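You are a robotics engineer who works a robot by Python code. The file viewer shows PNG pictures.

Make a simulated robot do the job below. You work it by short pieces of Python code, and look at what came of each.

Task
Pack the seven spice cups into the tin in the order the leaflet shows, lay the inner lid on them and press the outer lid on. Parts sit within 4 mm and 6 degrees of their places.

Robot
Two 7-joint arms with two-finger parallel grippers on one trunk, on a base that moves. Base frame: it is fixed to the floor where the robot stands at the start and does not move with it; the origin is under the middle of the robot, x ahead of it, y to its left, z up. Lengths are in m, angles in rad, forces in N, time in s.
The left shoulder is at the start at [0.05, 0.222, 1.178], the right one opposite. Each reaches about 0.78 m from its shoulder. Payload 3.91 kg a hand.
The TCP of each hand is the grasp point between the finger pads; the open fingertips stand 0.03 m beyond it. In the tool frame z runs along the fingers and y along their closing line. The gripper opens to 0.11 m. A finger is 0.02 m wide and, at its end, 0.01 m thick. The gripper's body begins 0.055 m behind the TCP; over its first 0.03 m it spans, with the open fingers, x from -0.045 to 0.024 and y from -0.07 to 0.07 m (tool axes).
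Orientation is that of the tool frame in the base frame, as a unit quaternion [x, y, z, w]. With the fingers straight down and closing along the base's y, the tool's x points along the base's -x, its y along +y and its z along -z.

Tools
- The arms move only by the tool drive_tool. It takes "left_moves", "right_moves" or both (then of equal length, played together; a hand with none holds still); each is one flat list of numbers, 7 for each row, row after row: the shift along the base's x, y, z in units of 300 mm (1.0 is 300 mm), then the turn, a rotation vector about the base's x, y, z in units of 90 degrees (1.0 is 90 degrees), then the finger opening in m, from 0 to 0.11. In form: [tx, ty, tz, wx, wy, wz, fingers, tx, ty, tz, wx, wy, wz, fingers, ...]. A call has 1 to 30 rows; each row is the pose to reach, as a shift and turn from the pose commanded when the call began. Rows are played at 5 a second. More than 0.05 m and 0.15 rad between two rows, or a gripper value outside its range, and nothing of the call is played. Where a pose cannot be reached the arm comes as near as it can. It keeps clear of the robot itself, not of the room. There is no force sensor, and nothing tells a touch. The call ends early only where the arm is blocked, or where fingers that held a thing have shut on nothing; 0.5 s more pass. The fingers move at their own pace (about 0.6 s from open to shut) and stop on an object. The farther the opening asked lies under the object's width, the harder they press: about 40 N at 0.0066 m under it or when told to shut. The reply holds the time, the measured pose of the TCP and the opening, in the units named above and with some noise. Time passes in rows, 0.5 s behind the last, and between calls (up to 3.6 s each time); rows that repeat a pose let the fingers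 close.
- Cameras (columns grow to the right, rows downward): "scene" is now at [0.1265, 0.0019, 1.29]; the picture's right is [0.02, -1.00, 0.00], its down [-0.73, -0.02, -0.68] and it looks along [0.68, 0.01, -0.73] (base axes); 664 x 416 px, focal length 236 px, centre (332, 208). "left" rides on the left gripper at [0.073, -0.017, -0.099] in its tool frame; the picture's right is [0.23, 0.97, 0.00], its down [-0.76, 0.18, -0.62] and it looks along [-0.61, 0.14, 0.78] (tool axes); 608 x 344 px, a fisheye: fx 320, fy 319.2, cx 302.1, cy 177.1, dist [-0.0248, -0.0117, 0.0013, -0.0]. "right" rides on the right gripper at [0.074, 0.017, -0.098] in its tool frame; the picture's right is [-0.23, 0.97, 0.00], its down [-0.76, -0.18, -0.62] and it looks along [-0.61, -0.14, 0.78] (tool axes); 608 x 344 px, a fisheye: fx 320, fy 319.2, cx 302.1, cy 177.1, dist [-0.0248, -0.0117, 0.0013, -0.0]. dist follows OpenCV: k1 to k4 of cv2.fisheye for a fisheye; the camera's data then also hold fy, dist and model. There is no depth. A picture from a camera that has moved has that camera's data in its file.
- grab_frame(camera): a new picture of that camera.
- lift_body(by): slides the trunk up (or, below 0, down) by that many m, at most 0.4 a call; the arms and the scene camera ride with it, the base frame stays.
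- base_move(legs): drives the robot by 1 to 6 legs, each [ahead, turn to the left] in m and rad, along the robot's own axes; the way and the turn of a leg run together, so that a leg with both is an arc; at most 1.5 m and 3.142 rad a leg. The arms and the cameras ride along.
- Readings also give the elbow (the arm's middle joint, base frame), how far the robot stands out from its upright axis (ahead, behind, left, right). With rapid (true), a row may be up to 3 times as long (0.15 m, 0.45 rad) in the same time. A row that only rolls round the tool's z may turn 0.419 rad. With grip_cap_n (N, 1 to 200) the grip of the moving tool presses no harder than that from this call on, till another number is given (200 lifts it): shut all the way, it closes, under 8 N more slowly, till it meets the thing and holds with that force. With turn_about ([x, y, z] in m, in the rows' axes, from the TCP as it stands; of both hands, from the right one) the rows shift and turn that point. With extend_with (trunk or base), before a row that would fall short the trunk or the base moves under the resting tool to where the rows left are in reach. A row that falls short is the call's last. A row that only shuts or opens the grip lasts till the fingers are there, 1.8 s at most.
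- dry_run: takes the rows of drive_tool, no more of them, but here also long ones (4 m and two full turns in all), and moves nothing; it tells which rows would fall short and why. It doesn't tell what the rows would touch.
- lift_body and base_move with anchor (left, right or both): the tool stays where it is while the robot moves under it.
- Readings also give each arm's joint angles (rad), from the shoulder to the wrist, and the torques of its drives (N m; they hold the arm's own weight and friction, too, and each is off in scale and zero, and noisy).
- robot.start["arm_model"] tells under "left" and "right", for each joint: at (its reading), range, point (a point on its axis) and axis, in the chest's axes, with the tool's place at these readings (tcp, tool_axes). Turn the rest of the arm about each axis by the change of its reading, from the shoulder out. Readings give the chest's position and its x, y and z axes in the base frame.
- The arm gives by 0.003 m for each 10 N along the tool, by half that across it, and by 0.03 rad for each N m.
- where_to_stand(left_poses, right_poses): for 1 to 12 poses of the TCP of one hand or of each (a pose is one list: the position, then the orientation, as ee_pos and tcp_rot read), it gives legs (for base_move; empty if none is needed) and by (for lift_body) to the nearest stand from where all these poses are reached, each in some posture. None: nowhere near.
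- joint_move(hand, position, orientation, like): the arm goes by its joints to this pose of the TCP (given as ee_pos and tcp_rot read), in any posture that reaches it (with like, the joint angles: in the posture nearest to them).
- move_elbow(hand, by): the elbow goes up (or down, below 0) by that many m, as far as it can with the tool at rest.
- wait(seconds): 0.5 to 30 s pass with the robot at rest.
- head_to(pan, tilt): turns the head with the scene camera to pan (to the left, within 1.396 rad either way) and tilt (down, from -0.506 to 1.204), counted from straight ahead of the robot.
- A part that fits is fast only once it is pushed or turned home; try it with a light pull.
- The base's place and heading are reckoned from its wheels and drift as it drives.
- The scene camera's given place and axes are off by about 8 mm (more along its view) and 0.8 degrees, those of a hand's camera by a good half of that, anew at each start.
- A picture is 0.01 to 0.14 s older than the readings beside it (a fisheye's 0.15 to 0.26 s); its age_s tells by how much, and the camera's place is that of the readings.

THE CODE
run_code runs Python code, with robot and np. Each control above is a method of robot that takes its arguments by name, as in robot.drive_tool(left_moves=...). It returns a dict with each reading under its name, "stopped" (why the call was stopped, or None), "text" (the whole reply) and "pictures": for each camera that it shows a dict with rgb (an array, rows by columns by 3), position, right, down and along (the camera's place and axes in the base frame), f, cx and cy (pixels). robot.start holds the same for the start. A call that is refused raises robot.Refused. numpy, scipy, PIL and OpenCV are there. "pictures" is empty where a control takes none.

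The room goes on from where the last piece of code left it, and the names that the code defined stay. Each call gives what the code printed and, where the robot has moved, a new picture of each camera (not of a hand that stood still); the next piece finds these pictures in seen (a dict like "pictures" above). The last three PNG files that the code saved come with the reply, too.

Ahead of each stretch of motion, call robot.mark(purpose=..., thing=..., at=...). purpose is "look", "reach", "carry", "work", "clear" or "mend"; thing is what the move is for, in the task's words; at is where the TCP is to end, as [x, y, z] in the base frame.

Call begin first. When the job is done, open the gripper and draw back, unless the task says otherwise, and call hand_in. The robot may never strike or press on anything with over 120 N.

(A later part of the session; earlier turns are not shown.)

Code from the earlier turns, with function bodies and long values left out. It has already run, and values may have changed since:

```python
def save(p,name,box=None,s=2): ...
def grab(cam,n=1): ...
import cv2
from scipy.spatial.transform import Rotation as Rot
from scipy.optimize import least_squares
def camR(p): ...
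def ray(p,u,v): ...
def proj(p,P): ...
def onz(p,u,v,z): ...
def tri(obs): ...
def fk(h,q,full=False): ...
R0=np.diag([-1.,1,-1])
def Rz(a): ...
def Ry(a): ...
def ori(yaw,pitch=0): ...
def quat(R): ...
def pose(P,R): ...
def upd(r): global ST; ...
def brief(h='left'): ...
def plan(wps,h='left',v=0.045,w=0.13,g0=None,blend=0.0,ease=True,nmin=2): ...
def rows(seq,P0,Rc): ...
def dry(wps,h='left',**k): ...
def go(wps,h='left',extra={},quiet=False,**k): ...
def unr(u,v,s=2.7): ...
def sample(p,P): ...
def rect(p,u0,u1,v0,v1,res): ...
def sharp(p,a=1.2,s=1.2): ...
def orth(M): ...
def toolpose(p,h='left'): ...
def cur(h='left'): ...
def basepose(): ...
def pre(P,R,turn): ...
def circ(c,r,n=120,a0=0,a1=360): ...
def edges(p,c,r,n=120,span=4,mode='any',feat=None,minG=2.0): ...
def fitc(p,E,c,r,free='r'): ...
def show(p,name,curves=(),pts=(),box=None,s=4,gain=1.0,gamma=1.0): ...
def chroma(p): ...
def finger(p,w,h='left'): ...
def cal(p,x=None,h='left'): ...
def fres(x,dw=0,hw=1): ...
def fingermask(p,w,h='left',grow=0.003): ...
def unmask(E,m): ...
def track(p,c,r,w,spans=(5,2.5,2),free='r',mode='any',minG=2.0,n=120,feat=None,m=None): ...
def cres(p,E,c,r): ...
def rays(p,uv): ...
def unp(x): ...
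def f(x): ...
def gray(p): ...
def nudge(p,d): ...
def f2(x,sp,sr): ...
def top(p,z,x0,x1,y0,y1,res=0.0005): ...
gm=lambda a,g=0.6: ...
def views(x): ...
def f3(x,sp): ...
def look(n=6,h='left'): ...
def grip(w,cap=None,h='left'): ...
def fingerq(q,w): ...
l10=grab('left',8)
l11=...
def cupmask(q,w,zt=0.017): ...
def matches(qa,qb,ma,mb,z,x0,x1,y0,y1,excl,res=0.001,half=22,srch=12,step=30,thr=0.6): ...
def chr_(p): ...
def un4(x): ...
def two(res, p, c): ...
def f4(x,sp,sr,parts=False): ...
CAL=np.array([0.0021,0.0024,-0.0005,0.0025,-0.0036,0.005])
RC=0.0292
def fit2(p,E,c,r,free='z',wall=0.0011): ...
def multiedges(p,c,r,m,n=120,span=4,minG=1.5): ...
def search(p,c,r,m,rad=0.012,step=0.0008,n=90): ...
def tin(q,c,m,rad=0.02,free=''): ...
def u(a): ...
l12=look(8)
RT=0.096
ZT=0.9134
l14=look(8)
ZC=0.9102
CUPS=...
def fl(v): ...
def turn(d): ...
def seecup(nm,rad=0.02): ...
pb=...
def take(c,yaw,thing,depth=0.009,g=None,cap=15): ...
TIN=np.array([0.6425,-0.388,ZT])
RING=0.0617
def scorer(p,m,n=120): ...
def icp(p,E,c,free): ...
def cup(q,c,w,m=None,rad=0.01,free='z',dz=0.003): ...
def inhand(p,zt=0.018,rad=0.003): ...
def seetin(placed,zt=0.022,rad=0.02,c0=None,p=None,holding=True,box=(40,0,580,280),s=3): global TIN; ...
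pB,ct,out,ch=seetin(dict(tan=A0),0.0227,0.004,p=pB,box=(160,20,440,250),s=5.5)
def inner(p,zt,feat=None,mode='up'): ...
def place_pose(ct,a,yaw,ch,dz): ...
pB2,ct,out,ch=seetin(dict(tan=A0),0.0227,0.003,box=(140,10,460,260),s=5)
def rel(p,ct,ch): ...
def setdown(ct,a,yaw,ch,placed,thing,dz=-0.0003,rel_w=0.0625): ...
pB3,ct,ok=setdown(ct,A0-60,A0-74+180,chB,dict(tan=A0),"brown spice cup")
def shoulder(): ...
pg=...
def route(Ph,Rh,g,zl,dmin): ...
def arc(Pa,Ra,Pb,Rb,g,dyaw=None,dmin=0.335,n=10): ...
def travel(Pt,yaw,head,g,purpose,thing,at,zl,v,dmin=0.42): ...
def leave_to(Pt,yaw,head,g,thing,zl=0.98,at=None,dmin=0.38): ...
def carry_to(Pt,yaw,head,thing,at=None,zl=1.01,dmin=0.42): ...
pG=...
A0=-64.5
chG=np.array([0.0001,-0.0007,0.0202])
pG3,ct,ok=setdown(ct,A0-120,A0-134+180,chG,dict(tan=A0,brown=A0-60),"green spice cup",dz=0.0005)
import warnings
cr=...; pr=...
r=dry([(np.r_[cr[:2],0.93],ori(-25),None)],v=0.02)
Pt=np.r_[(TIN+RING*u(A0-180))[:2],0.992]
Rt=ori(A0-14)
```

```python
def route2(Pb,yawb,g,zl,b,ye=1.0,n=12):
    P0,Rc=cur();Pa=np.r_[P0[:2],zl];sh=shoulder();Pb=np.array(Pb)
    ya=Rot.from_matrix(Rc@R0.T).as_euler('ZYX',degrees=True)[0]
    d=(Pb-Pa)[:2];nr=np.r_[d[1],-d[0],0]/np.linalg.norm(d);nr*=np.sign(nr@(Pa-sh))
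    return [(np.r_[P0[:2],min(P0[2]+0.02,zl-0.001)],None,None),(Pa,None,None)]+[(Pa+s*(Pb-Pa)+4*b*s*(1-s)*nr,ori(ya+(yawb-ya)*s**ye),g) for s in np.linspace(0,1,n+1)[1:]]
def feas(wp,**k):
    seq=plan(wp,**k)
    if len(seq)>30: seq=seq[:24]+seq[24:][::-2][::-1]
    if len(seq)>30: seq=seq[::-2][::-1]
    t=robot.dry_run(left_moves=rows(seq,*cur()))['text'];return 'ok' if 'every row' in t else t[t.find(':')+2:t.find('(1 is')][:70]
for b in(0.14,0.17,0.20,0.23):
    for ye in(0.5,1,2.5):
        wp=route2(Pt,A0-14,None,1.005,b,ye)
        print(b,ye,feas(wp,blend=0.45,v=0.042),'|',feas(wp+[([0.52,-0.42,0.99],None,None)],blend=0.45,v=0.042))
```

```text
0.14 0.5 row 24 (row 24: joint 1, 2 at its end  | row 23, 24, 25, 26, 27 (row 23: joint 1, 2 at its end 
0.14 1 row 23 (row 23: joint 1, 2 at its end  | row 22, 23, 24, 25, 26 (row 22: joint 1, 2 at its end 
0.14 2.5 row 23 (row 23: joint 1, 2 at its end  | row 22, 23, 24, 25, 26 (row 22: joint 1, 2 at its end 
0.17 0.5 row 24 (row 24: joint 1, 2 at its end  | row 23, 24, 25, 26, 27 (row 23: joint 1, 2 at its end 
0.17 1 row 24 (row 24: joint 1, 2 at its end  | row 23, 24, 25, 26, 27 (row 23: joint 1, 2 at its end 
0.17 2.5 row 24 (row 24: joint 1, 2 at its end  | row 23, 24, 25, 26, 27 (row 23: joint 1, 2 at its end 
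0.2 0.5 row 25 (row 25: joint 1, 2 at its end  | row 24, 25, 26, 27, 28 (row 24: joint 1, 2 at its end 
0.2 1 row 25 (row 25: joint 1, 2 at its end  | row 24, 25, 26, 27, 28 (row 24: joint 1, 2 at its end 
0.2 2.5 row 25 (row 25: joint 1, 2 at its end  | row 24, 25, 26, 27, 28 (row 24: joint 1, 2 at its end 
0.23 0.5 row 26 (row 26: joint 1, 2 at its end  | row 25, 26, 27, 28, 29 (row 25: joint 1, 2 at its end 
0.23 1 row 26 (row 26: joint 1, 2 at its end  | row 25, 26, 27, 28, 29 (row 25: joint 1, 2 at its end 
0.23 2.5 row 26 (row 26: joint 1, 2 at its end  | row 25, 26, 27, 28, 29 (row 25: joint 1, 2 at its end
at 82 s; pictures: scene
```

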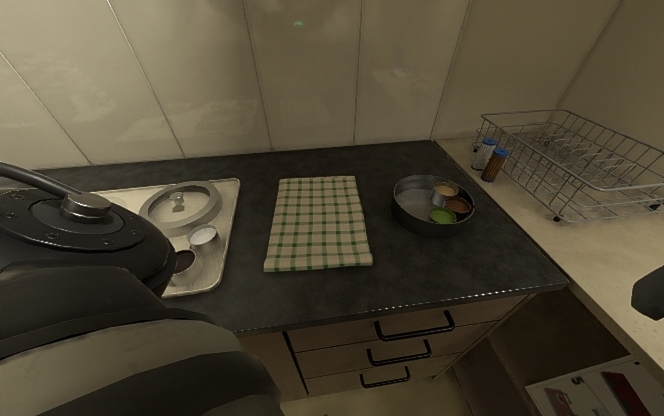

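```python
for b in(0.10,0.14,0.18,0.22,0.26):
    for ye in(0.6,1,2.5):
        wp=route2(Pt-[0,0,0.06],A0-14,None,0.94,b,ye)
        print(b,ye,feas(wp,blend=0.45,v=0.042),'|',feas(wp+[([0.52,-0.42,0.93],None,None)],blend=0.45,v=0.042))
```

```text
0.1 0.6 ok | ok
0.1 1 ok | ok
0.1 2.5 row 20, 21 (row 20: joint 1, 2 at its end  | row 20, 21, 22, 23, 24 (row 20: joint 1, 2 at its end 
0.14 0.6 ok | ok
0.14 1 ok | ok
0.14 2.5 ok | ok
0.18 0.6 ok | ok
0.18 1 ok | ok
0.18 2.5 ok | ok
0.22 0.6 ok | ok
0.22 1 ok | ok
0.22 2.5 ok | ok
0.26 0.6 ok | ok
0.26 1 ok | ok
0.26 2.5 ok | ok
at 82 s; pictures: scene
```

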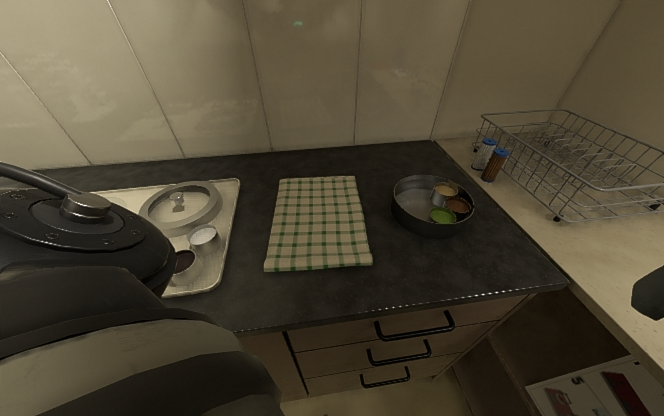

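```python
robot.mark(purpose="carry",thing="red spice cup",at=fl([Pt[0],Pt[1],0.93]))
r=upd(robot.lift_body(by=0.058));brief()
def seetin(placed,zt=0.022,rad=0.02,c0=None,p=None,holding=True,box=(40,0,580,280),s=3):
    global TIN
    p=look(8) if p is None else p
    q=cal(p);P,R=q['tool'];m=cupmask(q,p['w'],zt) if holding else fingermask(q,p['w']);c0=TIN if c0 is None else c0
    c=search(q,np.r_[c0[:2],ZT],RT,m,rad,0.001,180) if rad else np.r_[c0[:2],ZT]
    ct,_,Et=track(q,c,RT,0,spans=(7,3,2),mode='down',n=240,m=m,free='z')
    print('tin',ct,len(Et),round(float(np.std(cres(q,Et,ct,RT))),2));TIN=ct.copy();cs=[circ(ct,RT,240)];Es=[Et];out={}
    mi=np.ones_like(m);cv2.fillPoly(mi,[proj(q,circ(ct,RT-0.0025,200)).astype(np.int32)],0)
    m2=fingermask(q,p['w']+0.004,grow=0.0008)
    if holding: cv2.fillConvexPoly(m2,cv2.convexHull(proj(q,P+np.r_[circ([0,0,zt],0.0305,36),circ([0,0,zt+0.04],0.0305,36)]@R.T).astype(np.int32)),1)
    mi|=m2;feat=40*np.log(np.asarray(p['rgb'])[...,2]+15.)
    for nm,a in placed.items():
        c=ct+[0,0,-0.0052]+(RING*u(a) if a is not None else 0)
        try:
            c,_,E=track(q,c,RC-0.0014,0,spans=(4,3,2),mode='up',free='',m=mi,feat=feat,minG=1.5);d=c-ct
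            if len(E)<12: raise ValueError
            out[nm]=(np.linalg.norm(d[:2]),np.degrees(np.arctan2(d[1],d[0])),c)
            print(nm,'r %.1f a %.1f (off %.1f)'%(out[nm][0]*1e3,out[nm][1],(out[nm][1]-(a or 0)+180)%360-180),len(E),round(float(np.std(cres(q,E,c,RC-.0014))),2));cs.append(circ(c,RC));Es.append(E)
        except Exception as ex: print(nm,'unseen')
    ch=None
    if holding:
        ch,n_,e=inner(p,zt);c=P+R@ch;d=c-ct
        print('held',ch,n_,e,'r %.1f a %.1f dz %.1f'%(np.linalg.norm(d[:2])*1e3,np.degrees(np.arctan2(d[1],d[0])),d[2]*1e3));cs+=[circ(c,RC),circ(c-[0,0,.0392],RC)]
    show(q,'a.png',cs,Es,box=box,s=s,gamma=0.65)
    return p,ct,out,ch
wp=route2(Pt,A0-14,None,1.005,0.14,0.8)[1:]
a_,b_=feas(wp,blend=0.45,v=0.042),feas(wp+[([0.52,-0.42,0.99],None,None)],blend=0.45,v=0.042);print(a_,b_)
if a_=='ok'==b_:
    go(wp,blend=0.45,v=0.042)
    pR,ct,out,ch=seetin(dict(tan=A0,brown=A0-60,green=A0-120),0.021,0.008,box=(140,10,460,260),s=5)
```

```text
t 83.2 stop None left [0.5817 0.4259 0.9872] ypr [-25.29   0.07   0.11] w 0.0579 q [0.757, 2.459, -2.122, 1.62, 2.557, -0.681, -0.969] tau [-5.21, 9.37, 2.58, -3.91, 0.08, -0.05, -0.03] elb [0.4224, 0.3185, 1.3891] base [0.1166, 0.0017, -1.015] chest [0.1198, 0.001, 1.2387]
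ok ok
t 89.2 stop None left [ 0.6194 -0.3359  0.9935] ypr [-78.36  -0.06  -0.15] w 0.0578 q [1.061, 0.511, -0.812, 1.222, 0.972, -1.831, 0.105] tau [15.61, 1.21, 5.2, 2.33, 0.06, 0.17, -0.01] elb [0.5735, -0.0553, 1.1185] base [0.1166, 0.0017, -1.015] chest [0.1197, 0.001, 1.2385]
tin [ 0.6435 -0.3883  0.914 ] 109 0.12
tan r 59.4 a -63.2 (off 1.3) 45 0.22
brown r 58.4 a -125.4 (off -0.9) 53 0.24
green r 60.6 a 173.1 (off -2.4) 35 0.2
held [ 0.0007 -0.0007  0.0202] 98 0.22 r 59.6 a 115.3 dz 59.6
at 90 s; pictures: scene, right, left, a.png
```

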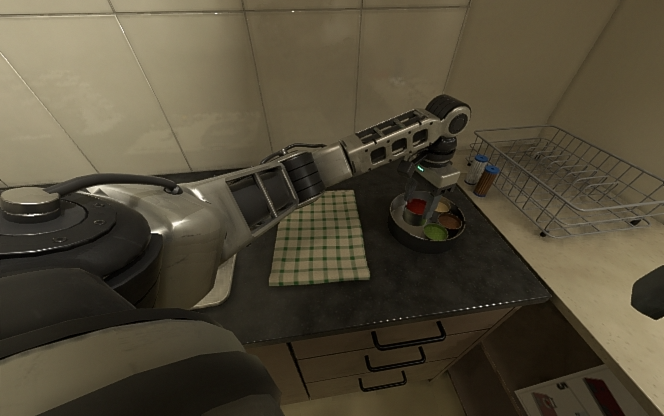

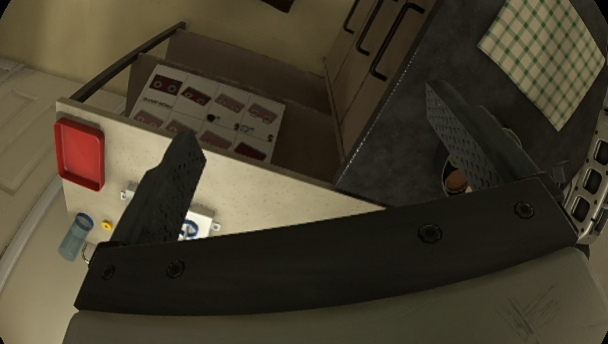

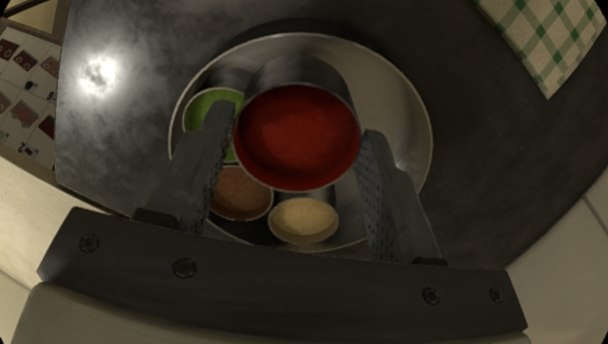

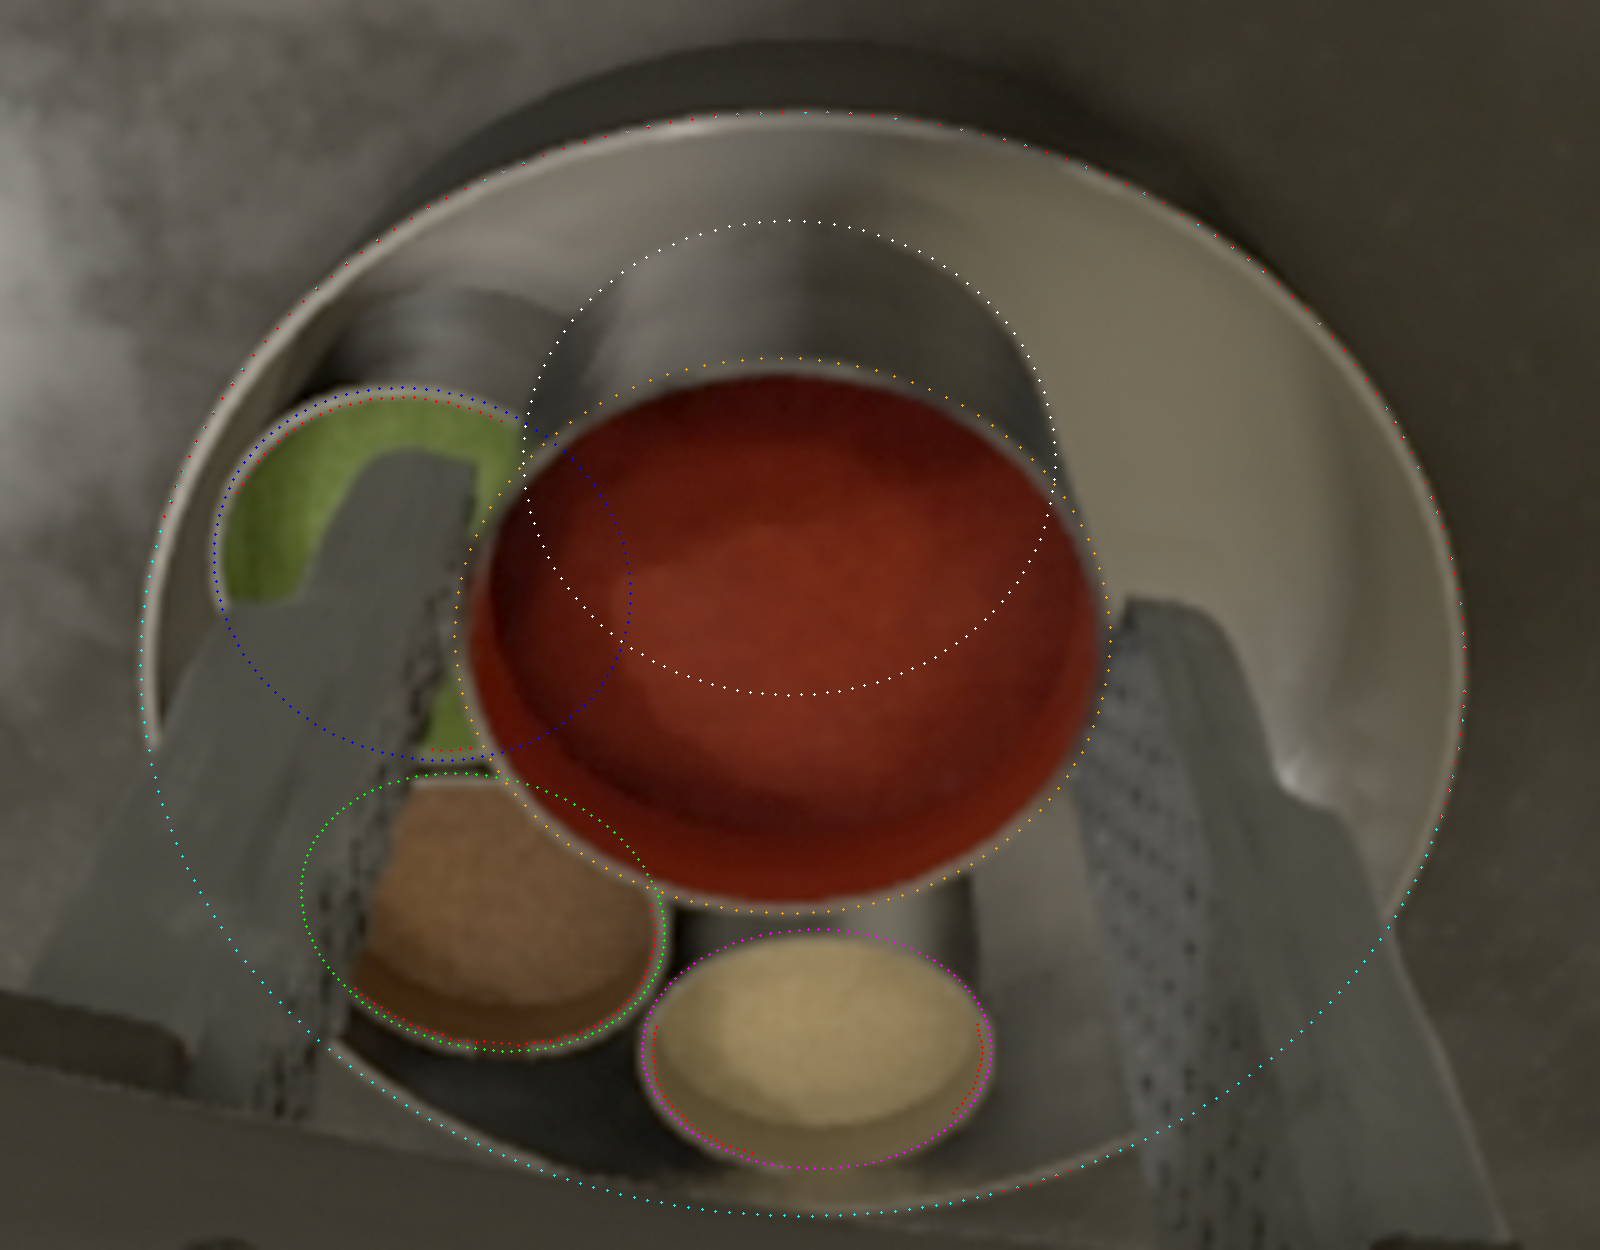

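```python
TV={}  # name -> (picture, group, tin edges, {cup: edges})
def addview(nm,p,grp,placed,zt,c0,holding=True,down=None):
    q=cal(p);P,R=q['tool'];m=cupmask(q,p['w'],zt) if holding else fingermask(q,p['w'])
    if down: m=fingermask(q,p['w'])
    ct,_,Et=track(q,np.r_[c0[:2],ZT],RT,0,spans=(8,3,2),mode='down',n=240,m=m,free='z',minG=1.2)
    Er=unmask(edges(q,ct,RT-0.0009,n=240,span=1.5,mode='ridge',minG=3),m)
    mi=np.ones_like(m);cv2.fillPoly(mi,[proj(q,circ(ct,RT-0.0025,200)).astype(np.int32)],0);mi|=fingermask(q,p['w']+0.004,grow=0.0008);m2=mi.copy()
    if holding and not down: cv2.fillConvexPoly(m2,cv2.convexHull(proj(q,P+np.r_[circ([0,0,zt],0.0305,36),circ([0,0,zt+0.04],0.0305,36)]@R.T).astype(np.int32)),1)
    a_=np.asarray(p['rgb']);fb=40*np.log(a_[...,2]+15.);cs={}
    for n_,a in placed.items():
        c=ct+[0,0,-0.0062]+(RING*u(a) if a is not None else 0)
        feat=fb if n_ not in('tan','yellow') else 100*(np.log(a_[...,2]+15.)-np.log(a_[...,0]+15.))
        try:
            c,_,E=track(q,c,RC-0.0014,0,spans=(4,3,2),mode='up',free='',m=m2,feat=feat,minG=1.5)
            if len(E)>=15: cs[n_]=E
        except Exception: pass
    TV[nm]=(p,grp,Et,cs,ct);print(nm,ct,len(Et),{k:len(v) for k,v in cs.items()})
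ANG=lambda:dict(tan=A0,brown=A0-60,green=A0-120,red=A0-180,black=A0-240,yellow=A0-300)
def pl(*n): return {k:ANG().get(k) for k in n}
addview('l10',l10,0,{},.0173,[.643,-.388]);addview('l11',l11,0,{},.0173,[.643,-.388]);addview('l12',l12,0,pl('tan'),.0173,[.643,-.3875],down=1);addview('l14',l14,0,pl('tan'),.01,[.6415,-.3884],down=1)
addview('pB',pB,1,pl('tan'),.0223,[.6442,-.39]);addview('pB2',pB2,1,pl('tan'),.0223,[.6447,-.3893]);addview('pB3',pB3,1,pl('tan','brown'),.0223,[.6453,-.3898],down=1)
addview('pG',pG,2,pl('tan','brown'),.02,[.6422,-.3893]);addview('pG3',pG3,2,pl('brown','green'),.02,[.6432,-.3896],down=1);addview('pR',pR,2,pl('tan','brown','green'),.02,[.6435,-.3883])
def bundle(views=None,freecal=True,verbose=True):
    vs=views or list(TV);cn=[k for k in list(ANG())+['white'] if any(k in TV[v][3] for v in vs)];gs=sorted({TV[v][1] for v in vs})
    def un(x):
        i=9;C={k:x[i+2*j:i+2*j+2] for j,k in enumerate(cn)};i+=2*len(cn)
        G={g:x[i+3*j:i+3*j+3] for j,g in enumerate(gs)};i+=3*len(gs)
        return x[:6],x[6],x[7],x[8],C,G,x[i:].reshape(-1,6)
    def f(x,parts=False):
        cl,rt,zt,dz,C,G,N=un(x);rs=[]
        for v,n in zip(vs,N):
            p,g,Et,cs,_=TV[v];q=nudge(cal(p,cl),n);ct=np.r_[G[g][:2],zt];rs.append((v,'tin',cres(q,Et,ct,rt)))
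            for k,E in cs.items(): rs.append((v,k,cres(q,E,ct+Rz(np.degrees(G[g][2]))@np.r_[C[k],dz],RC-.0014)))
        if parts: return rs
        return np.r_[np.concatenate([r_[2] for r_ in rs])/1.2,(N/np.r_[[.0007]*3,[.0012]*3]).ravel(),(cl-CAL)/(np.r_[.001,.0005,.0012,.002,.002,.002] if freecal else 1e-5),[G[g][2]/(1e-5 if g==gs[-1] else 0.006) for g in gs],[] if freecal else [(rt-RT)/1e-4,(dz-DZ)/2e-4]]
    x0=np.r_[CAL,RT,ZT,DZ,np.concatenate([(RING*u(ANG()[k]))[:2] if k!='white' else [0,0] for k in cn]),np.concatenate([np.r_[np.mean([TV[v][4][:2] for v in vs if TV[v][1]==g],0),0] for g in gs]),np.zeros(6*len(vs))]
    s=least_squares(f,x0,x_scale=1e-3,loss='soft_l1',max_nfev=25);cl,rt,zt,dz,C,G,N=un(s.x)
    if verbose:
        print('cal',cl,'RT %.4f ZT %.4f dz %.4f'%(rt,zt,dz),G);print('sd',np.sqrt(np.diag(np.linalg.inv(s.jac.T@s.jac)))[:9])
        print([(v,k,round(float(np.sqrt(np.mean(r_**2))),2)) for v,k,r_ in f(s.x,True)])
    for k in cn: print(k,'r %.1f a %.1f off %.1f'%(np.linalg.norm(C[k])*1e3,np.degrees(np.arctan2(*C[k][::-1])),(np.degrees(np.arctan2(*C[k][::-1]))-ANG().get(k,0)+180)%360-180))
    return cl,rt,zt,dz,C,G,N
DZ=-0.006
B=bundle()
```

```text
l10 [ 0.6432 -0.3883  0.9133] 171 {}
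l11 [ 0.6431 -0.3883  0.9139] 76 {}
l12 [ 0.6431 -0.3876  0.9131] 91 {'tan': 50}
l14 [ 0.6415 -0.3884  0.915 ] 98 {'tan': 62}
pB [ 0.6442 -0.3901  0.913 ] 130 {'tan': 38}
pB2 [ 0.6447 -0.3893  0.9136] 100 {'tan': 22}
pB3 [ 0.6453 -0.3897  0.9143] 97 {'tan': 43, 'brown': 101}
pG [ 0.6422 -0.3893  0.9132] 101 {'tan': 63, 'brown': 36}
pG3 [ 0.6432 -0.3896  0.9136] 88 {'brown': 39, 'green': 86}
pR [ 0.6435 -0.3883  0.914 ] 109 {'tan': 79, 'brown': 57, 'green': 35}
cal [-0.0004  0.0026 -0.0005  0.003  -0.0023  0.0049] RT 0.0945 ZT 0.9160 dz -0.0071 {0: array([ 0.6431, -0.3894,  0.0018]), 1: array([ 0.6451, -0.3899,  0.0026]), 2: array([ 0.643 , -0.3895, -0.    ])}
sd [0.0012 0.0005 0.0012 0.0013 0.0013 0.0019 0.0001 0.0013 0.0001]
[('l10', 'tin', 0.18), ('l11', 'tin', 0.24), ('l12', 'tin', 0.31), ('l12', 'tan', 0.7), ('l14', 'tin', 0.27), ('l14', 'tan', 0.42), ('pB', 'tin', 0.19), ('pB', 'tan', 0.12), ('pB2', 'tin', 0.16), ('pB2', 'tan', 0.2), ('pB3', 'tin', 0.16), ('pB3', 'tan', 0.21), ('pB3', 'brown', 0.31), ('pG', 'tin', 0.19), ('pG', 'tan', 0.36), ('pG', 'brown', 0.31), ('pG3', 'tin', 0.21), ('pG3', 'brown', 0.19), ('pG3', 'green', 0.38), ('pR', 'tin', 0.3), ('pR', 'tan', 0.33), ('pR', 'brown', 0.47), ('pR', 'green', 0.39)]
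tan r 62.3 a -63.2 off 1.3
brown r 59.4 a -123.6 off 0.9
green r 59.6 a 175.2 off -0.3
at 90 s; pictures: none, as the robot has not moved
```

```python
RC=0.0295;DZ=-0.007
B=bundle()
CAL=(B[0]*0.6+CAL*0.4);RT=float(B[1]);DZ=float(B[3]);ZT=float(B[2])
B=bundle(freecal=False)
import inspect
def seetin(placed,zt=0.022,rad=0.02,c0=None,p=None,holding=True,box=(40,0,580,280),s=3):
    global TIN
    p=look(8) if p is None else p
    q=cal(p);P,R=q['tool'];m=cupmask(q,p['w'],zt) if holding and P[2]>0.95 else fingermask(q,p['w']);c0=TIN if c0 is None else c0
    c=search(q,np.r_[c0[:2],ZT],RT,m,rad,0.001,180) if rad else np.r_[c0[:2],ZT]
    ct,_,Et=track(q,c,RT,0,spans=(7,3,2),mode='down',n=240,m=m,free='z',minG=1.2)
    print('tin',ct,len(Et),round(float(np.std(cres(q,Et,ct,RT))),2));TIN=ct.copy();cs=[circ(ct,RT,240)];Es=[Et];out={}
    mi=np.ones_like(m);cv2.fillPoly(mi,[proj(q,circ(ct,RT-0.0025,200)).astype(np.int32)],0)
    m2=fingermask(q,p['w']+0.004,grow=0.0008)
    if holding: cv2.fillConvexPoly(m2,cv2.convexHull(proj(q,P+np.r_[circ([-.001,0,zt],0.031,36),circ([-.001,0,zt+0.04],0.031,36)]@R.T).astype(np.int32)),1)
    mi|=m2;a_=np.asarray(p['rgb']);fb=40*np.log(a_[...,2]+15.)
    for nm,a in placed.items():
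        c=ct+[0,0,DZ]+(RING*u(a) if a is not None else 0)
        feat=fb if nm not in('tan','yellow') else 100*(np.log(a_[...,2]+15.)-np.log(a_[...,0]+15.))
        try:
            c,_,E=track(q,c,RC-0.0014,0,spans=(5,3,2),mode='up',free='',m=mi,feat=feat,minG=1.5);d=c-ct
            if len(E)<12: raise ValueError
            out[nm]=(np.linalg.norm(d[:2]),np.degrees(np.arctan2(d[1],d[0])),c)
            print(nm,'r %.1f a %.1f (off %.1f)'%(out[nm][0]*1e3,out[nm][1],(out[nm][1]-(a or 0)+180)%360-180),len(E),round(float(np.std(cres(q,E,c,RC-.0014))),2));cs.append(circ(c,RC));Es.append(E)
        except Exception as ex: print(nm,'unseen')
    ch=None
    if holding:
        ch,n_,e=inner(p,zt);c=P+R@ch;d=c-ct
        print('held',ch,n_,e,'r %.1f a %.1f dz %.1f'%(np.linalg.norm(d[:2])*1e3,np.degrees(np.arctan2(d[1],d[0])),d[2]*1e3));cs+=[circ(c,RC),circ(c-[0,0,.0396],RC)]
    show(q,'a.png',cs,Es,box=box,s=s,gamma=0.65)
    return p,ct,out,ch
def inner(p,zt,feat=None,mode='up',x0=-0.001):
    q=cal(p);P,R=q['tool'];m=fingermask(q,p['w'],grow=0.001)
    if feat is None: feat=40*np.log(np.asarray(p['rgb'])[...,2]+15.)
    c,_,E=track(q,P+R@[x0,-0.0004,zt],RC-0.0014,0,spans=(7,3,2),mode=mode,free='z',m=m,feat=feat,minG=1.0)
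    return R.T@(c-P),len(E),round(float(np.std(cres(q,E,c,RC-.0014))),2)
def place_pose(ct,a,yaw,ch,dz,ring=None):
    Rp=ori(yaw);tg=ct+((ring or RING)*u(a) if a is not None else 0)+[0,0,DZ+dz];return tg-Rp@ch,Rp
A0=-63.9
for p,z in((l12,.018),(pB3,.023),(pG3,.021)): seetin({},z,0.003,p=p)
pR,ct,out,ch=seetin(pl('tan','brown','green'),0.021,0.004,p=pR,box=(140,10,460,260),s=5)
fy=lambda p:100*(np.log(np.asarray(p['rgb'])[...,2]+15.)-np.log(np.asarray(p['rgb'])[...,0]+15.))
for p in(pg,pr): print('yellow',track(cal(p),np.r_[CUPS['yellow'],ZC-.001],RC-.0014,p['w'],mode='up',feat=fy(p),free='z')[0],track(cal(p),np.r_[CUPS['yellow'],ZC-.001],RC-.0014,p['w'],mode='up',feat=fy(p),free='')[0])
```

```text
cal [ 0.0007  0.0025 -0.0005  0.003  -0.0026  0.005 ] RT 0.0954 ZT 0.9144 dz -0.0072 {0: array([ 0.643 , -0.3889,  0.0015]), 1: array([ 0.6451, -0.3895,  0.0025]), 2: array([ 0.6433, -0.3895, -0.    ])}
sd [0.001  0.0005 0.0012 0.0013 0.0012 0.0019 0.0001 0.0013 0.0001]
[('l10', 'tin', 0.18), ('l11', 'tin', 0.23), ('l12', 'tin', 0.31), ('l12', 'tan', 0.71), ('l14', 'tin', 0.27), ('l14', 'tan', 0.42), ('pB', 'tin', 0.19), ('pB', 'tan', 0.13), ('pB2', 'tin', 0.15), ('pB2', 'tan', 0.21), ('pB3', 'tin', 0.16), ('pB3', 'tan', 0.2), ('pB3', 'brown', 0.3), ('pG', 'tin', 0.18), ('pG', 'tan', 0.37), ('pG', 'brown', 0.32), ('pG3', 'tin', 0.21), ('pG3', 'brown', 0.18), ('pG3', 'green', 0.39), ('pR', 'tin', 0.29), ('pR', 'tan', 0.33), ('pR', 'brown', 0.48), ('pR', 'green', 0.39)]
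tan r 62.9 a -63.2 off 1.3
brown r 60.0 a -123.6 off 0.9
green r 60.2 a 175.1 off -0.4
cal [ 0.0013  0.0025 -0.0005  0.0028 -0.003   0.005 ] RT 0.0954 ZT 0.9144 dz -0.0072 {0: array([ 0.6428, -0.3885,  0.0012]), 1: array([ 0.6448, -0.3899,  0.0025]), 2: array([ 0.643 , -0.3893, -0.    ])}
sd [0.     0.     0.     0.     0.     0.     0.0001 0.0003 0.0001]
[('l10', 'tin', 0.17), ('l11', 'tin', 0.23), ('l12', 'tin', 0.31), ('l12', 'tan', 0.72), ('l14', 'tin', 0.27), ('l14', 'tan', 0.42), ('pB', 'tin', 0.2), ('pB', 'tan', 0.13), ('pB2', 'tin', 0.15), ('pB2', 'tan', 0.21), ('pB3', 'tin', 0.16), ('pB3', 'tan', 0.2), ('pB3', 'brown', 0.3), ('pG', 'tin', 0.18), ('pG', 'tan', 0.36), ('pG', 'brown', 0.32), ('pG3', 'tin', 0.21), ('pG3', 'brown', 0.18), ('pG3', 'green', 0.39), ('pR', 'tin', 0.29), ('pR', 'tan', 0.33), ('pR', 'brown', 0.48), ('pR', 'green', 0.4)]
tan r 62.9 a -63.2 off 1.3
brown r 60.0 a -123.6 off 0.9
green r 60.2 a 175.1 off -0.4
tin [ 0.6433 -0.3881  0.9137] 91 0.18
held [ 0.0011 -0.0006  0.0164] 72 0.34 r 60.5 a -63.3 dz -4.8
tin [ 0.6454 -0.3899  0.9149] 92 0.14
held [-0.0018 -0.0006  0.0236] 96 0.2 r 60.2 a -123.5 dz -6.9
tin [ 0.6432 -0.3897  0.9142] 83 0.21
held [-0.0012 -0.0005  0.0208] 88 0.27 r 60.5 a 175.0 dz -6.5
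tin [ 0.6433 -0.3883  0.9149] 108 0.11
tan r 62.2 a -63.1 (off 0.8) 81 0.33
brown r 59.4 a -124.4 (off -0.5) 52 0.26
green r 60.0 a 174.5 (off -1.6) 33 0.27
held [-0.0008 -0.0005  0.0216] 97 0.21 r 58.0 a 115.4 dz 57.3
yellow [0.6569 0.4826 0.9066] [0.6553 0.4821 0.9092]
yellow [0.6585 0.4839 0.9033] [0.6545 0.4819 0.9092]
at 90 s; pictures: a.png
```

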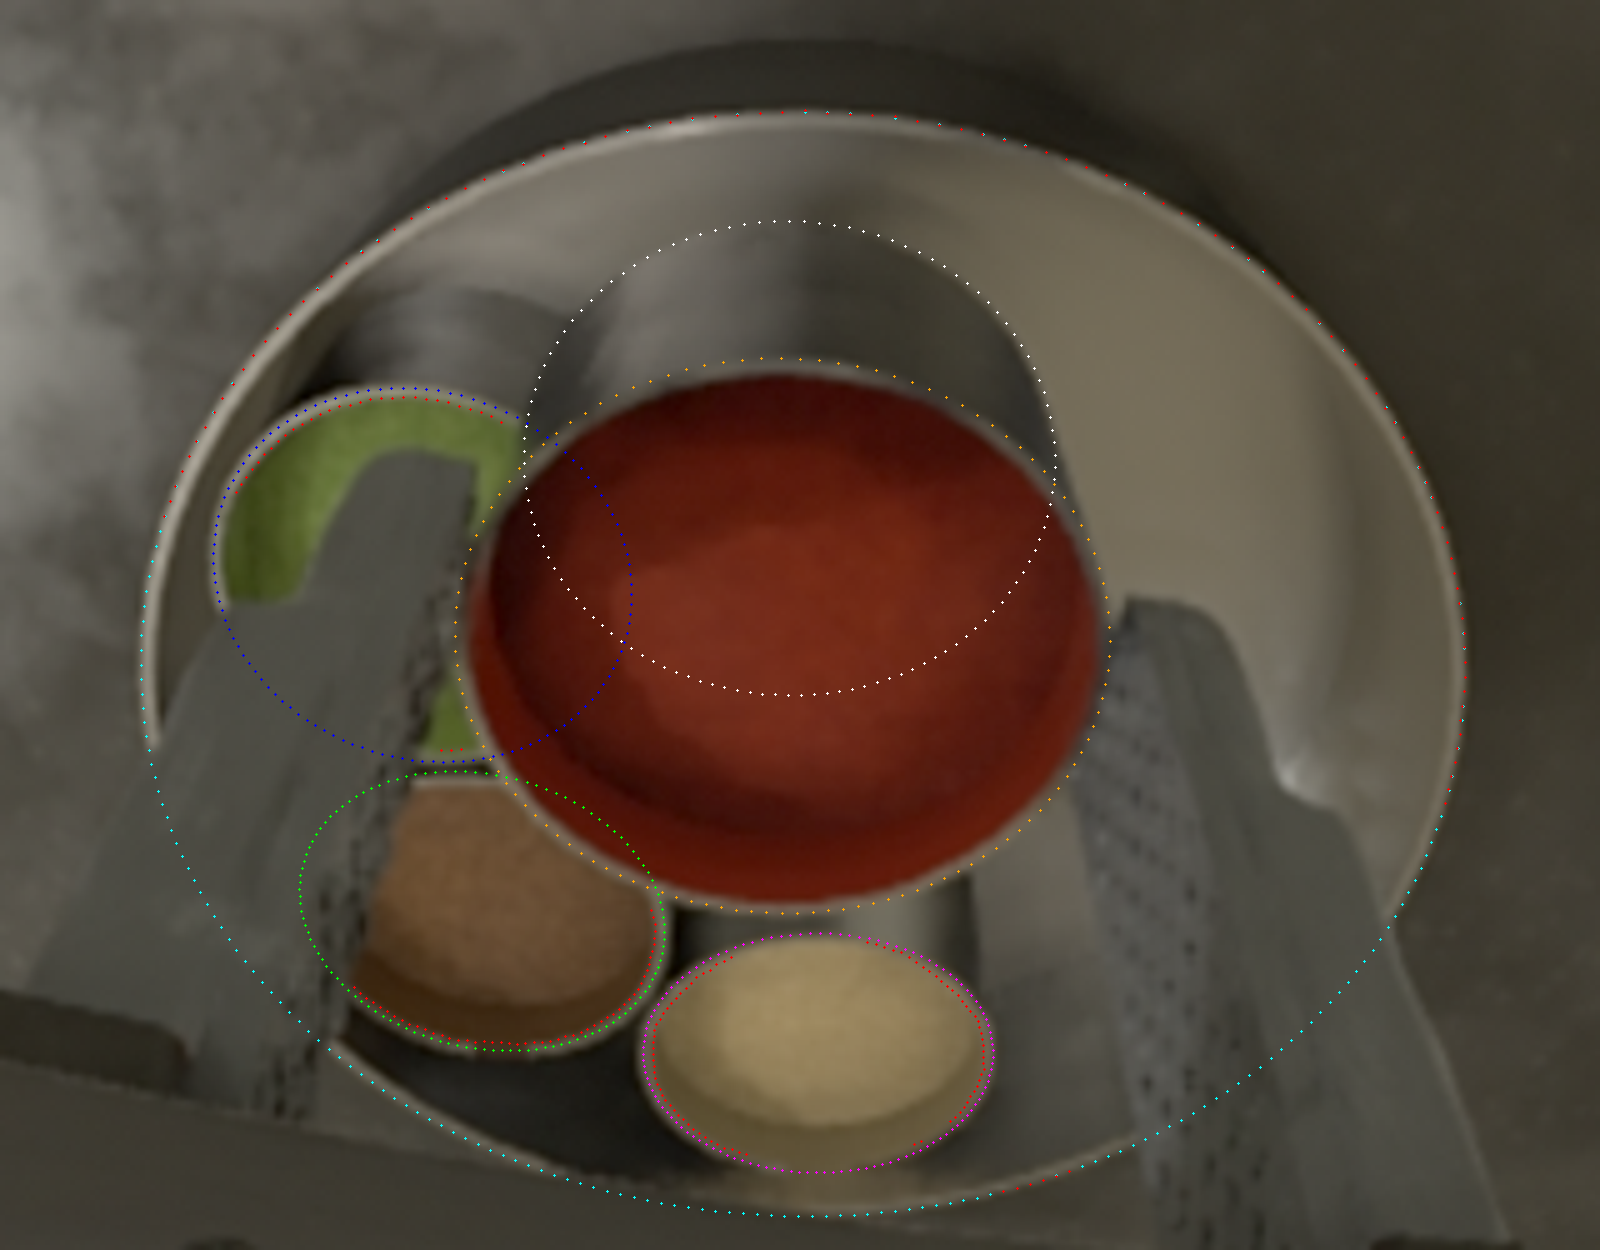

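```python
A0=-64.7;RING=0.0618;chR=ch.copy()
def setdown(ct,a,yaw,ch,placed,thing,dz=0.0008):
    T,Rp=place_pose(ct,a,yaw,ch,dz)
    robot.mark(purpose="carry",thing=thing,at=fl(T))
    P0=cur()[0]
    r=go([(np.r_[T[:2],min(T[2]+0.052,P0[2]-0.003)],Rp,None),(T,None,None)],v=0.012)
    p,ct2,out,ch2=seetin(placed,ch[2],0.003,box=(60,0,540,280),s=3.4);brief();d=rel(p,ct2,ch)
    err=np.linalg.norm((d-RING*u(a))[:2]);print('err',err)
    return p,ct2,err<0.0016 and d[2]<DZ+0.0022 and not r['stopped']
pR3,ct,ok=setdown(ct,A0-180.3,A0-14,chR,pl('green'),"red spice cup")
if ok:
    robot.mark(purpose="clear",thing="red spice cup",at=fl(cur()[0]+[0,0,0.05]));grip(0.063)
```

```text
t 91.6 stop None left [ 0.6161 -0.3299  0.9291] ypr [-78.33  -0.09   0.12] w 0.0578 q [0.956, 0.504, -0.834, 1.185, 0.922, -1.698, 0.082] tau [14.71, 1.24, 4.68, 2.15, 0.19, 0.12, -0.05] elb [0.5675, -0.0471, 1.095] base [0.1166, 0.0017, -1.015] chest [0.1196, 0.001, 1.2386]
tin [ 0.6446 -0.3892  0.9142] 70 0.13
green r 60.4 a 174.9 (off -0.4) 40 0.15
held [-0.0008 -0.0005  0.0215] 90 0.22 r 63.5 a 115.6 dz -6.5
t 92.1 stop None left [ 0.6175 -0.331   0.9293] ypr [-78.37  -0.04   0.11] w 0.0578 q [0.956, 0.503, -0.834, 1.183, 0.923, -1.698, 0.082] tau [14.93, 1.48, 4.54, 2.34, 0.06, 0.08, -0.05] elb [0.5672, -0.0486, 1.0933] base [0.1166, 0.0017, -1.015] chest [0.1196, 0.001, 1.2385]
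held r 63.5 a 115.6 dz -6.6 [-0.0275  0.0572 -0.0066]
err 0.0018368088811240397
at 92 s; pictures: scene, left, a.png
```

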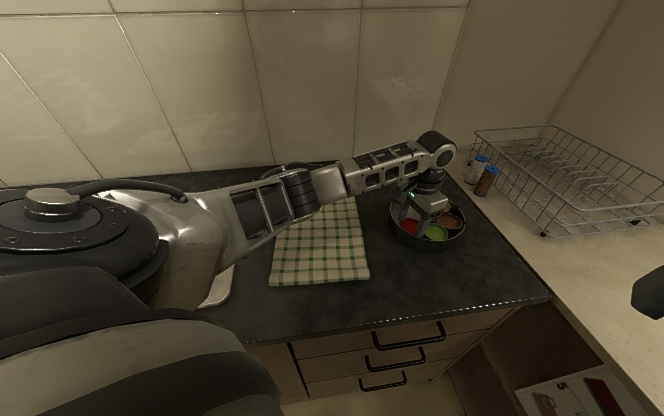

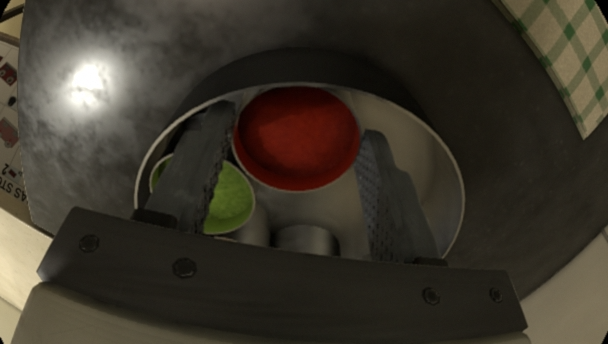

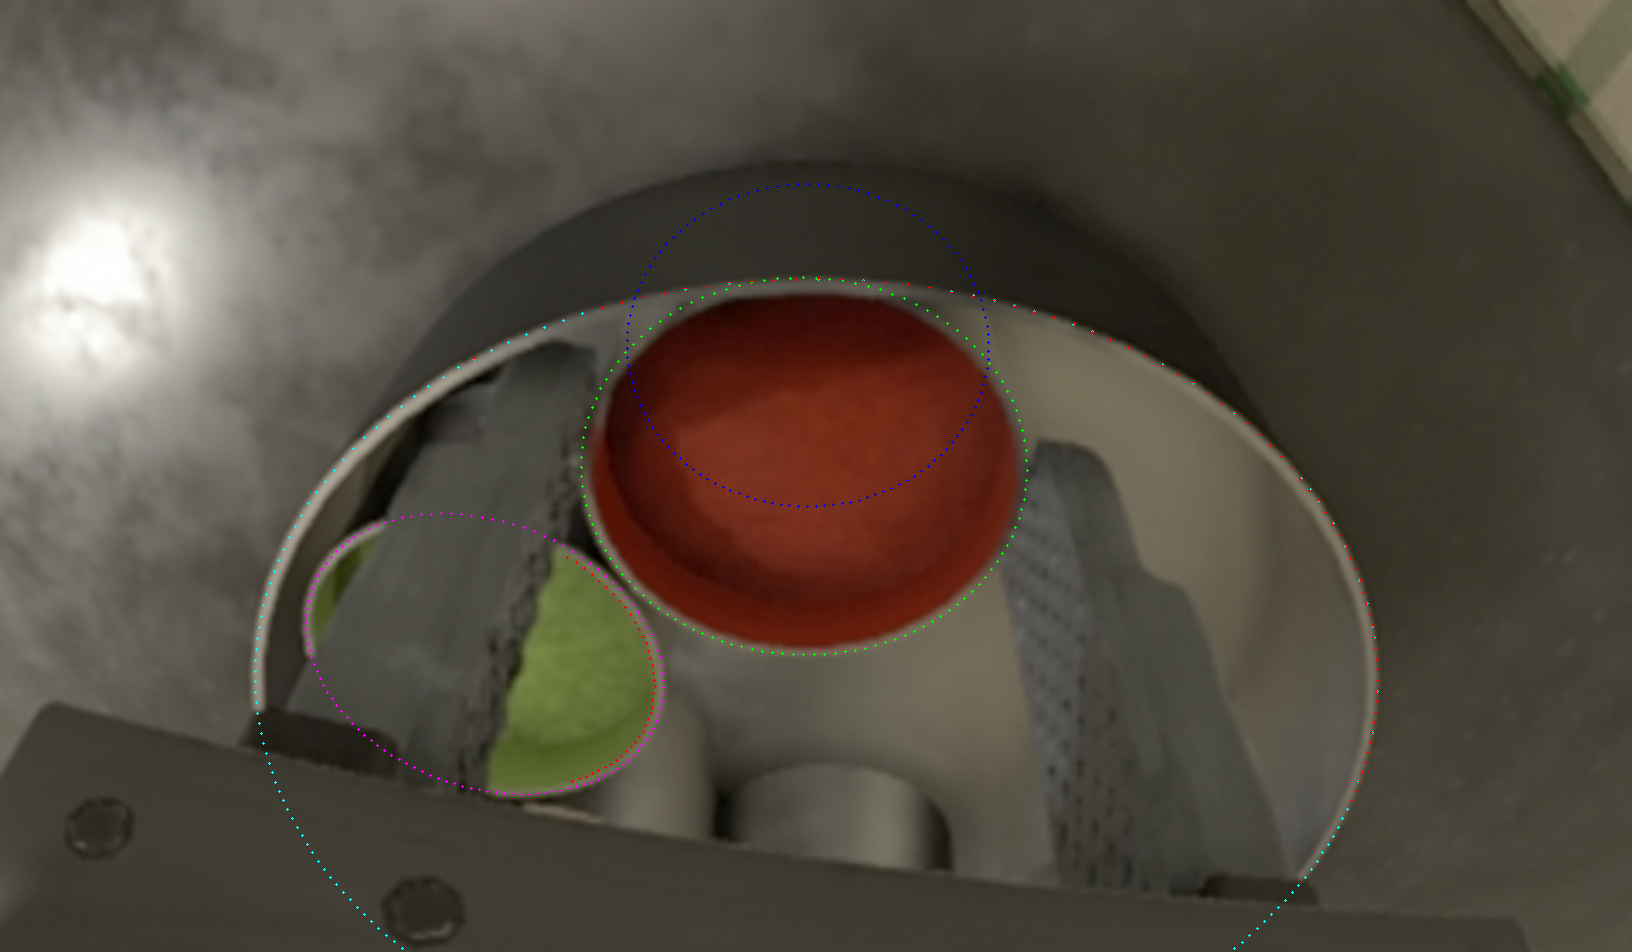

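```python
d=rel(pR3,ct,chR);sh=(RING*u(115.2)-d)*[1,1,0];print(sh)
robot.mark(purpose="carry",thing="red spice cup",at=fl(cur()[0]+sh))
upd(robot.drive_tool(left_moves=fl(list(sh/0.3)+[0,0,0,0.0])))
pR4,ct,out,ch=seetin(pl('green'),chR[2],0.003,box=(60,0,540,280),s=3.4);d=rel(pR4,ct,chR)
if np.linalg.norm((d-RING*u(115.2))[:2])<0.0016:
    robot.mark(purpose="clear",thing="red spice cup",at=fl(cur()[0]+[0,0,0.05]));grip(0.063)
qq=cal(pr);print('black',track(qq,np.r_[CUPS['black'],ZC],RC-.0014,.073,mode='up',free='',spans=(6,3,2))[0])
print('black',fitc(cal(pb),np.array([(152,4),(185,21),(225,25),(270,19),(308,2)])/3+(100,0),np.r_[CUPS['black'],ZC],RC-.0014,'')[0])
```

```text
held r 63.5 a 115.6 dz -6.6 [-0.0275  0.0572 -0.0066]
[ 0.0012 -0.0013  0.    ]
tin [ 0.6438 -0.3895  0.9143] 86 0.15
green r 60.3 a 174.6 (off -0.7) 43 0.19
held [-0.0008 -0.0005  0.0216] 99 0.19 r 61.5 a 114.9 dz -6.8
held r 61.5 a 114.9 dz -6.9 [-0.0259  0.0557 -0.0069]
t 93.9 stop None left [ 0.6183 -0.3329  0.9291] ypr [-78.41   0.05   0.1 ] w 0.063 q [0.962, 0.497, -0.834, 1.169, 0.922, -1.696, 0.075] tau [14.89, 1.92, 4.64, 2.54, 0.1, 0.05, -0.02] elb [0.5622, -0.0503, 1.0942] base [0.1166, 0.0017, -1.015] chest [0.1196, 0.001, 1.2385]
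black [0.5744 0.1864 0.9102]
black [0.5752 0.1849 0.9102]
at 94 s; pictures: scene, left, a.png
```

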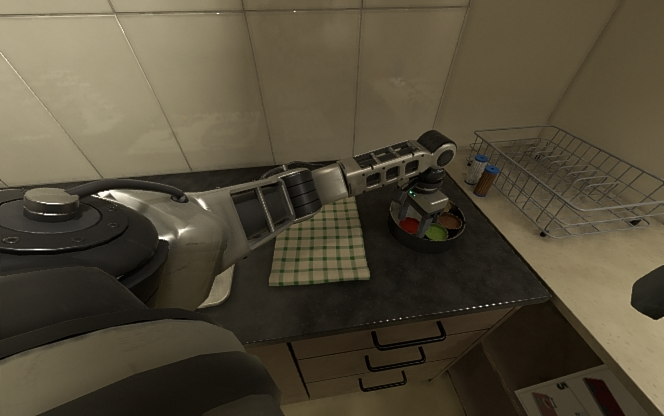

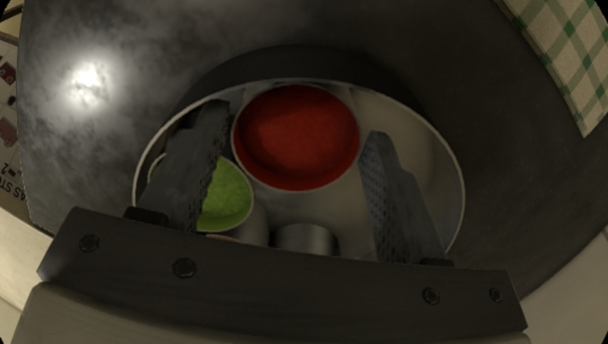

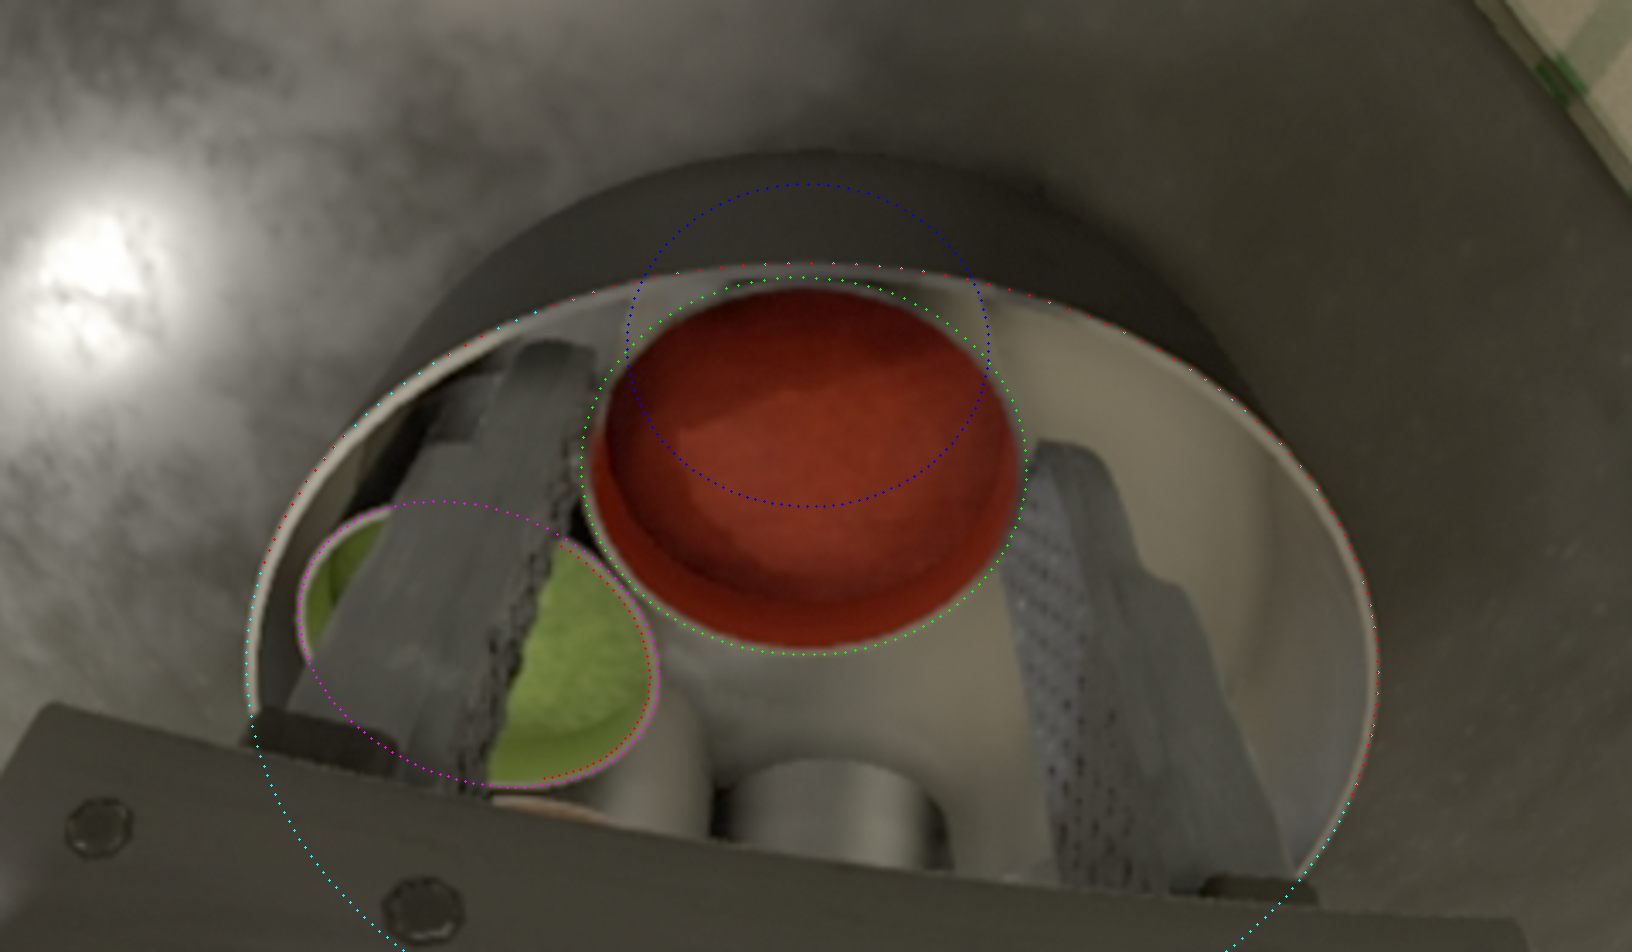

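```python
CUPS['black']=[0.5745,0.186];CUPS['white']=[0.639,0.1555];ZC=0.9097
def seg(Pa,ya,Pb,yb,b,g=None,n=10,ye=1.0,sh=None):
    sh=shoulder() if sh is None else sh;Pa,Pb=np.array(Pa,float),np.array(Pb,float)
    d=(Pb-Pa)[:2];nr=np.r_[d[1],-d[0],0]/np.linalg.norm(d);nr*=np.sign(nr@(Pa-sh))
    return [(Pa+s*(Pb-Pa)+4*b*s*(1-s)*nr,ori(ya+(yb-ya)*s**ye),g) for s in np.linspace(0,1,n+1)[1:]]
Pk=np.r_[CUPS['black'],0.985];Pt=np.r_[(TIN+RING*u(A0-240))[:2],0.992]
for b1 in(0.0,0.05,0.1):
  w1=route2(Pk,-65,0.072,0.98,b1)+[(Pk-[0,0,.055],None,None)]
  print(b1,feas(w1,v=0.06,w=0.3))
  for b2 in(0.03,0.08,0.13):
    w2=w1+[(Pk+[0,0,.01],None,None)]+seg(Pk+[0,0,.01],-65,Pt,-138.7,b2)+[(Pt-[0,0,0.063],None,None)]
    print('  ',b2,feas(w2,v=0.065,w=0.3),'|',feas(w2+[([0.52,-0.42,0.99],None,None)],v=0.07,w=0.3))
```

```text
0.0 ok
   0.03 ok | ok
   0.08 ok | ok
   0.13 ok | ok
0.05 ok
   0.03 ok | ok
   0.08 ok | ok
   0.13 ok | ok
0.1 ok
   0.03 ok | ok
   0.08 ok | ok
   0.13 ok | ok
at 94 s; pictures: scene
```

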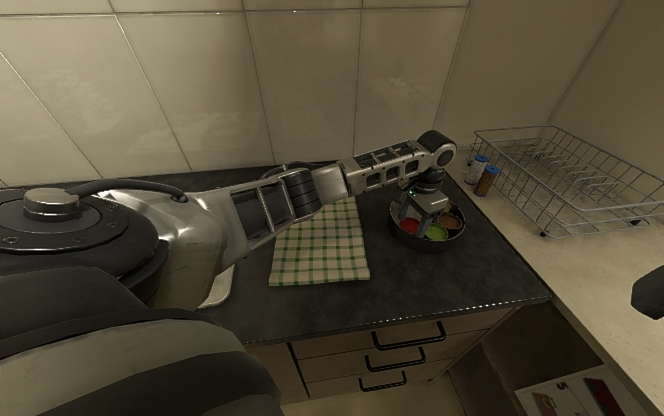

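```python
wp=route2(Pk,-62,0.072,0.98,0.03);t_=feas(wp,blend=0.45);print(t_)
if t_=='ok':
    robot.mark(purpose="reach",thing="black spice cup",at=fl(np.r_[CUPS['black'],0.93]))
    go(wp,blend=0.45)
def seecup(nm,feat=None):
    p=look(6);q=cal(p);a_=np.asarray(p['rgb'])
    feat=fy(p) if nm in('yellow','tan') else 40*np.log(a_[...,2]+15.)
    c=search(q,np.r_[CUPS[nm],ZC],RC-.001,fingermask(q,p['w']),0.012)
    c,_,E=track(q,c,RC-.0014,p['w'],mode='up',free='',feat=feat,spans=(4,3,2));print(nm,c,len(E),np.std(cres(q,E,c,RC-.0014)),fitc(q,E,c,RC-.0014,'z')[0])
    show(q,'a.png',[circ(c,RC)],[E],box=(100,0,520,240),s=3);return p,c
pk,ck=seecup('black')
```

```text
ok
t 97.4 stop None left [0.5745 0.1853 0.9877] ypr [-62.04  -0.34   0.02] w 0.0717 q [0.503, 2.436, -1.581, 2.318, 1.782, -0.503, -0.318] tau [0.27, 8.87, 2.41, -1.56, 0.09, 0.12, 0.01] elb [0.4557, 0.2711, 1.4246] base [0.1166, 0.0017, -1.015] chest [0.1196, 0.001, 1.2391]
black [0.575  0.1852 0.9097] 118 0.298421153786771 [0.5753 0.1849 0.9088]
at 98 s; pictures: scene, left, a.png
```

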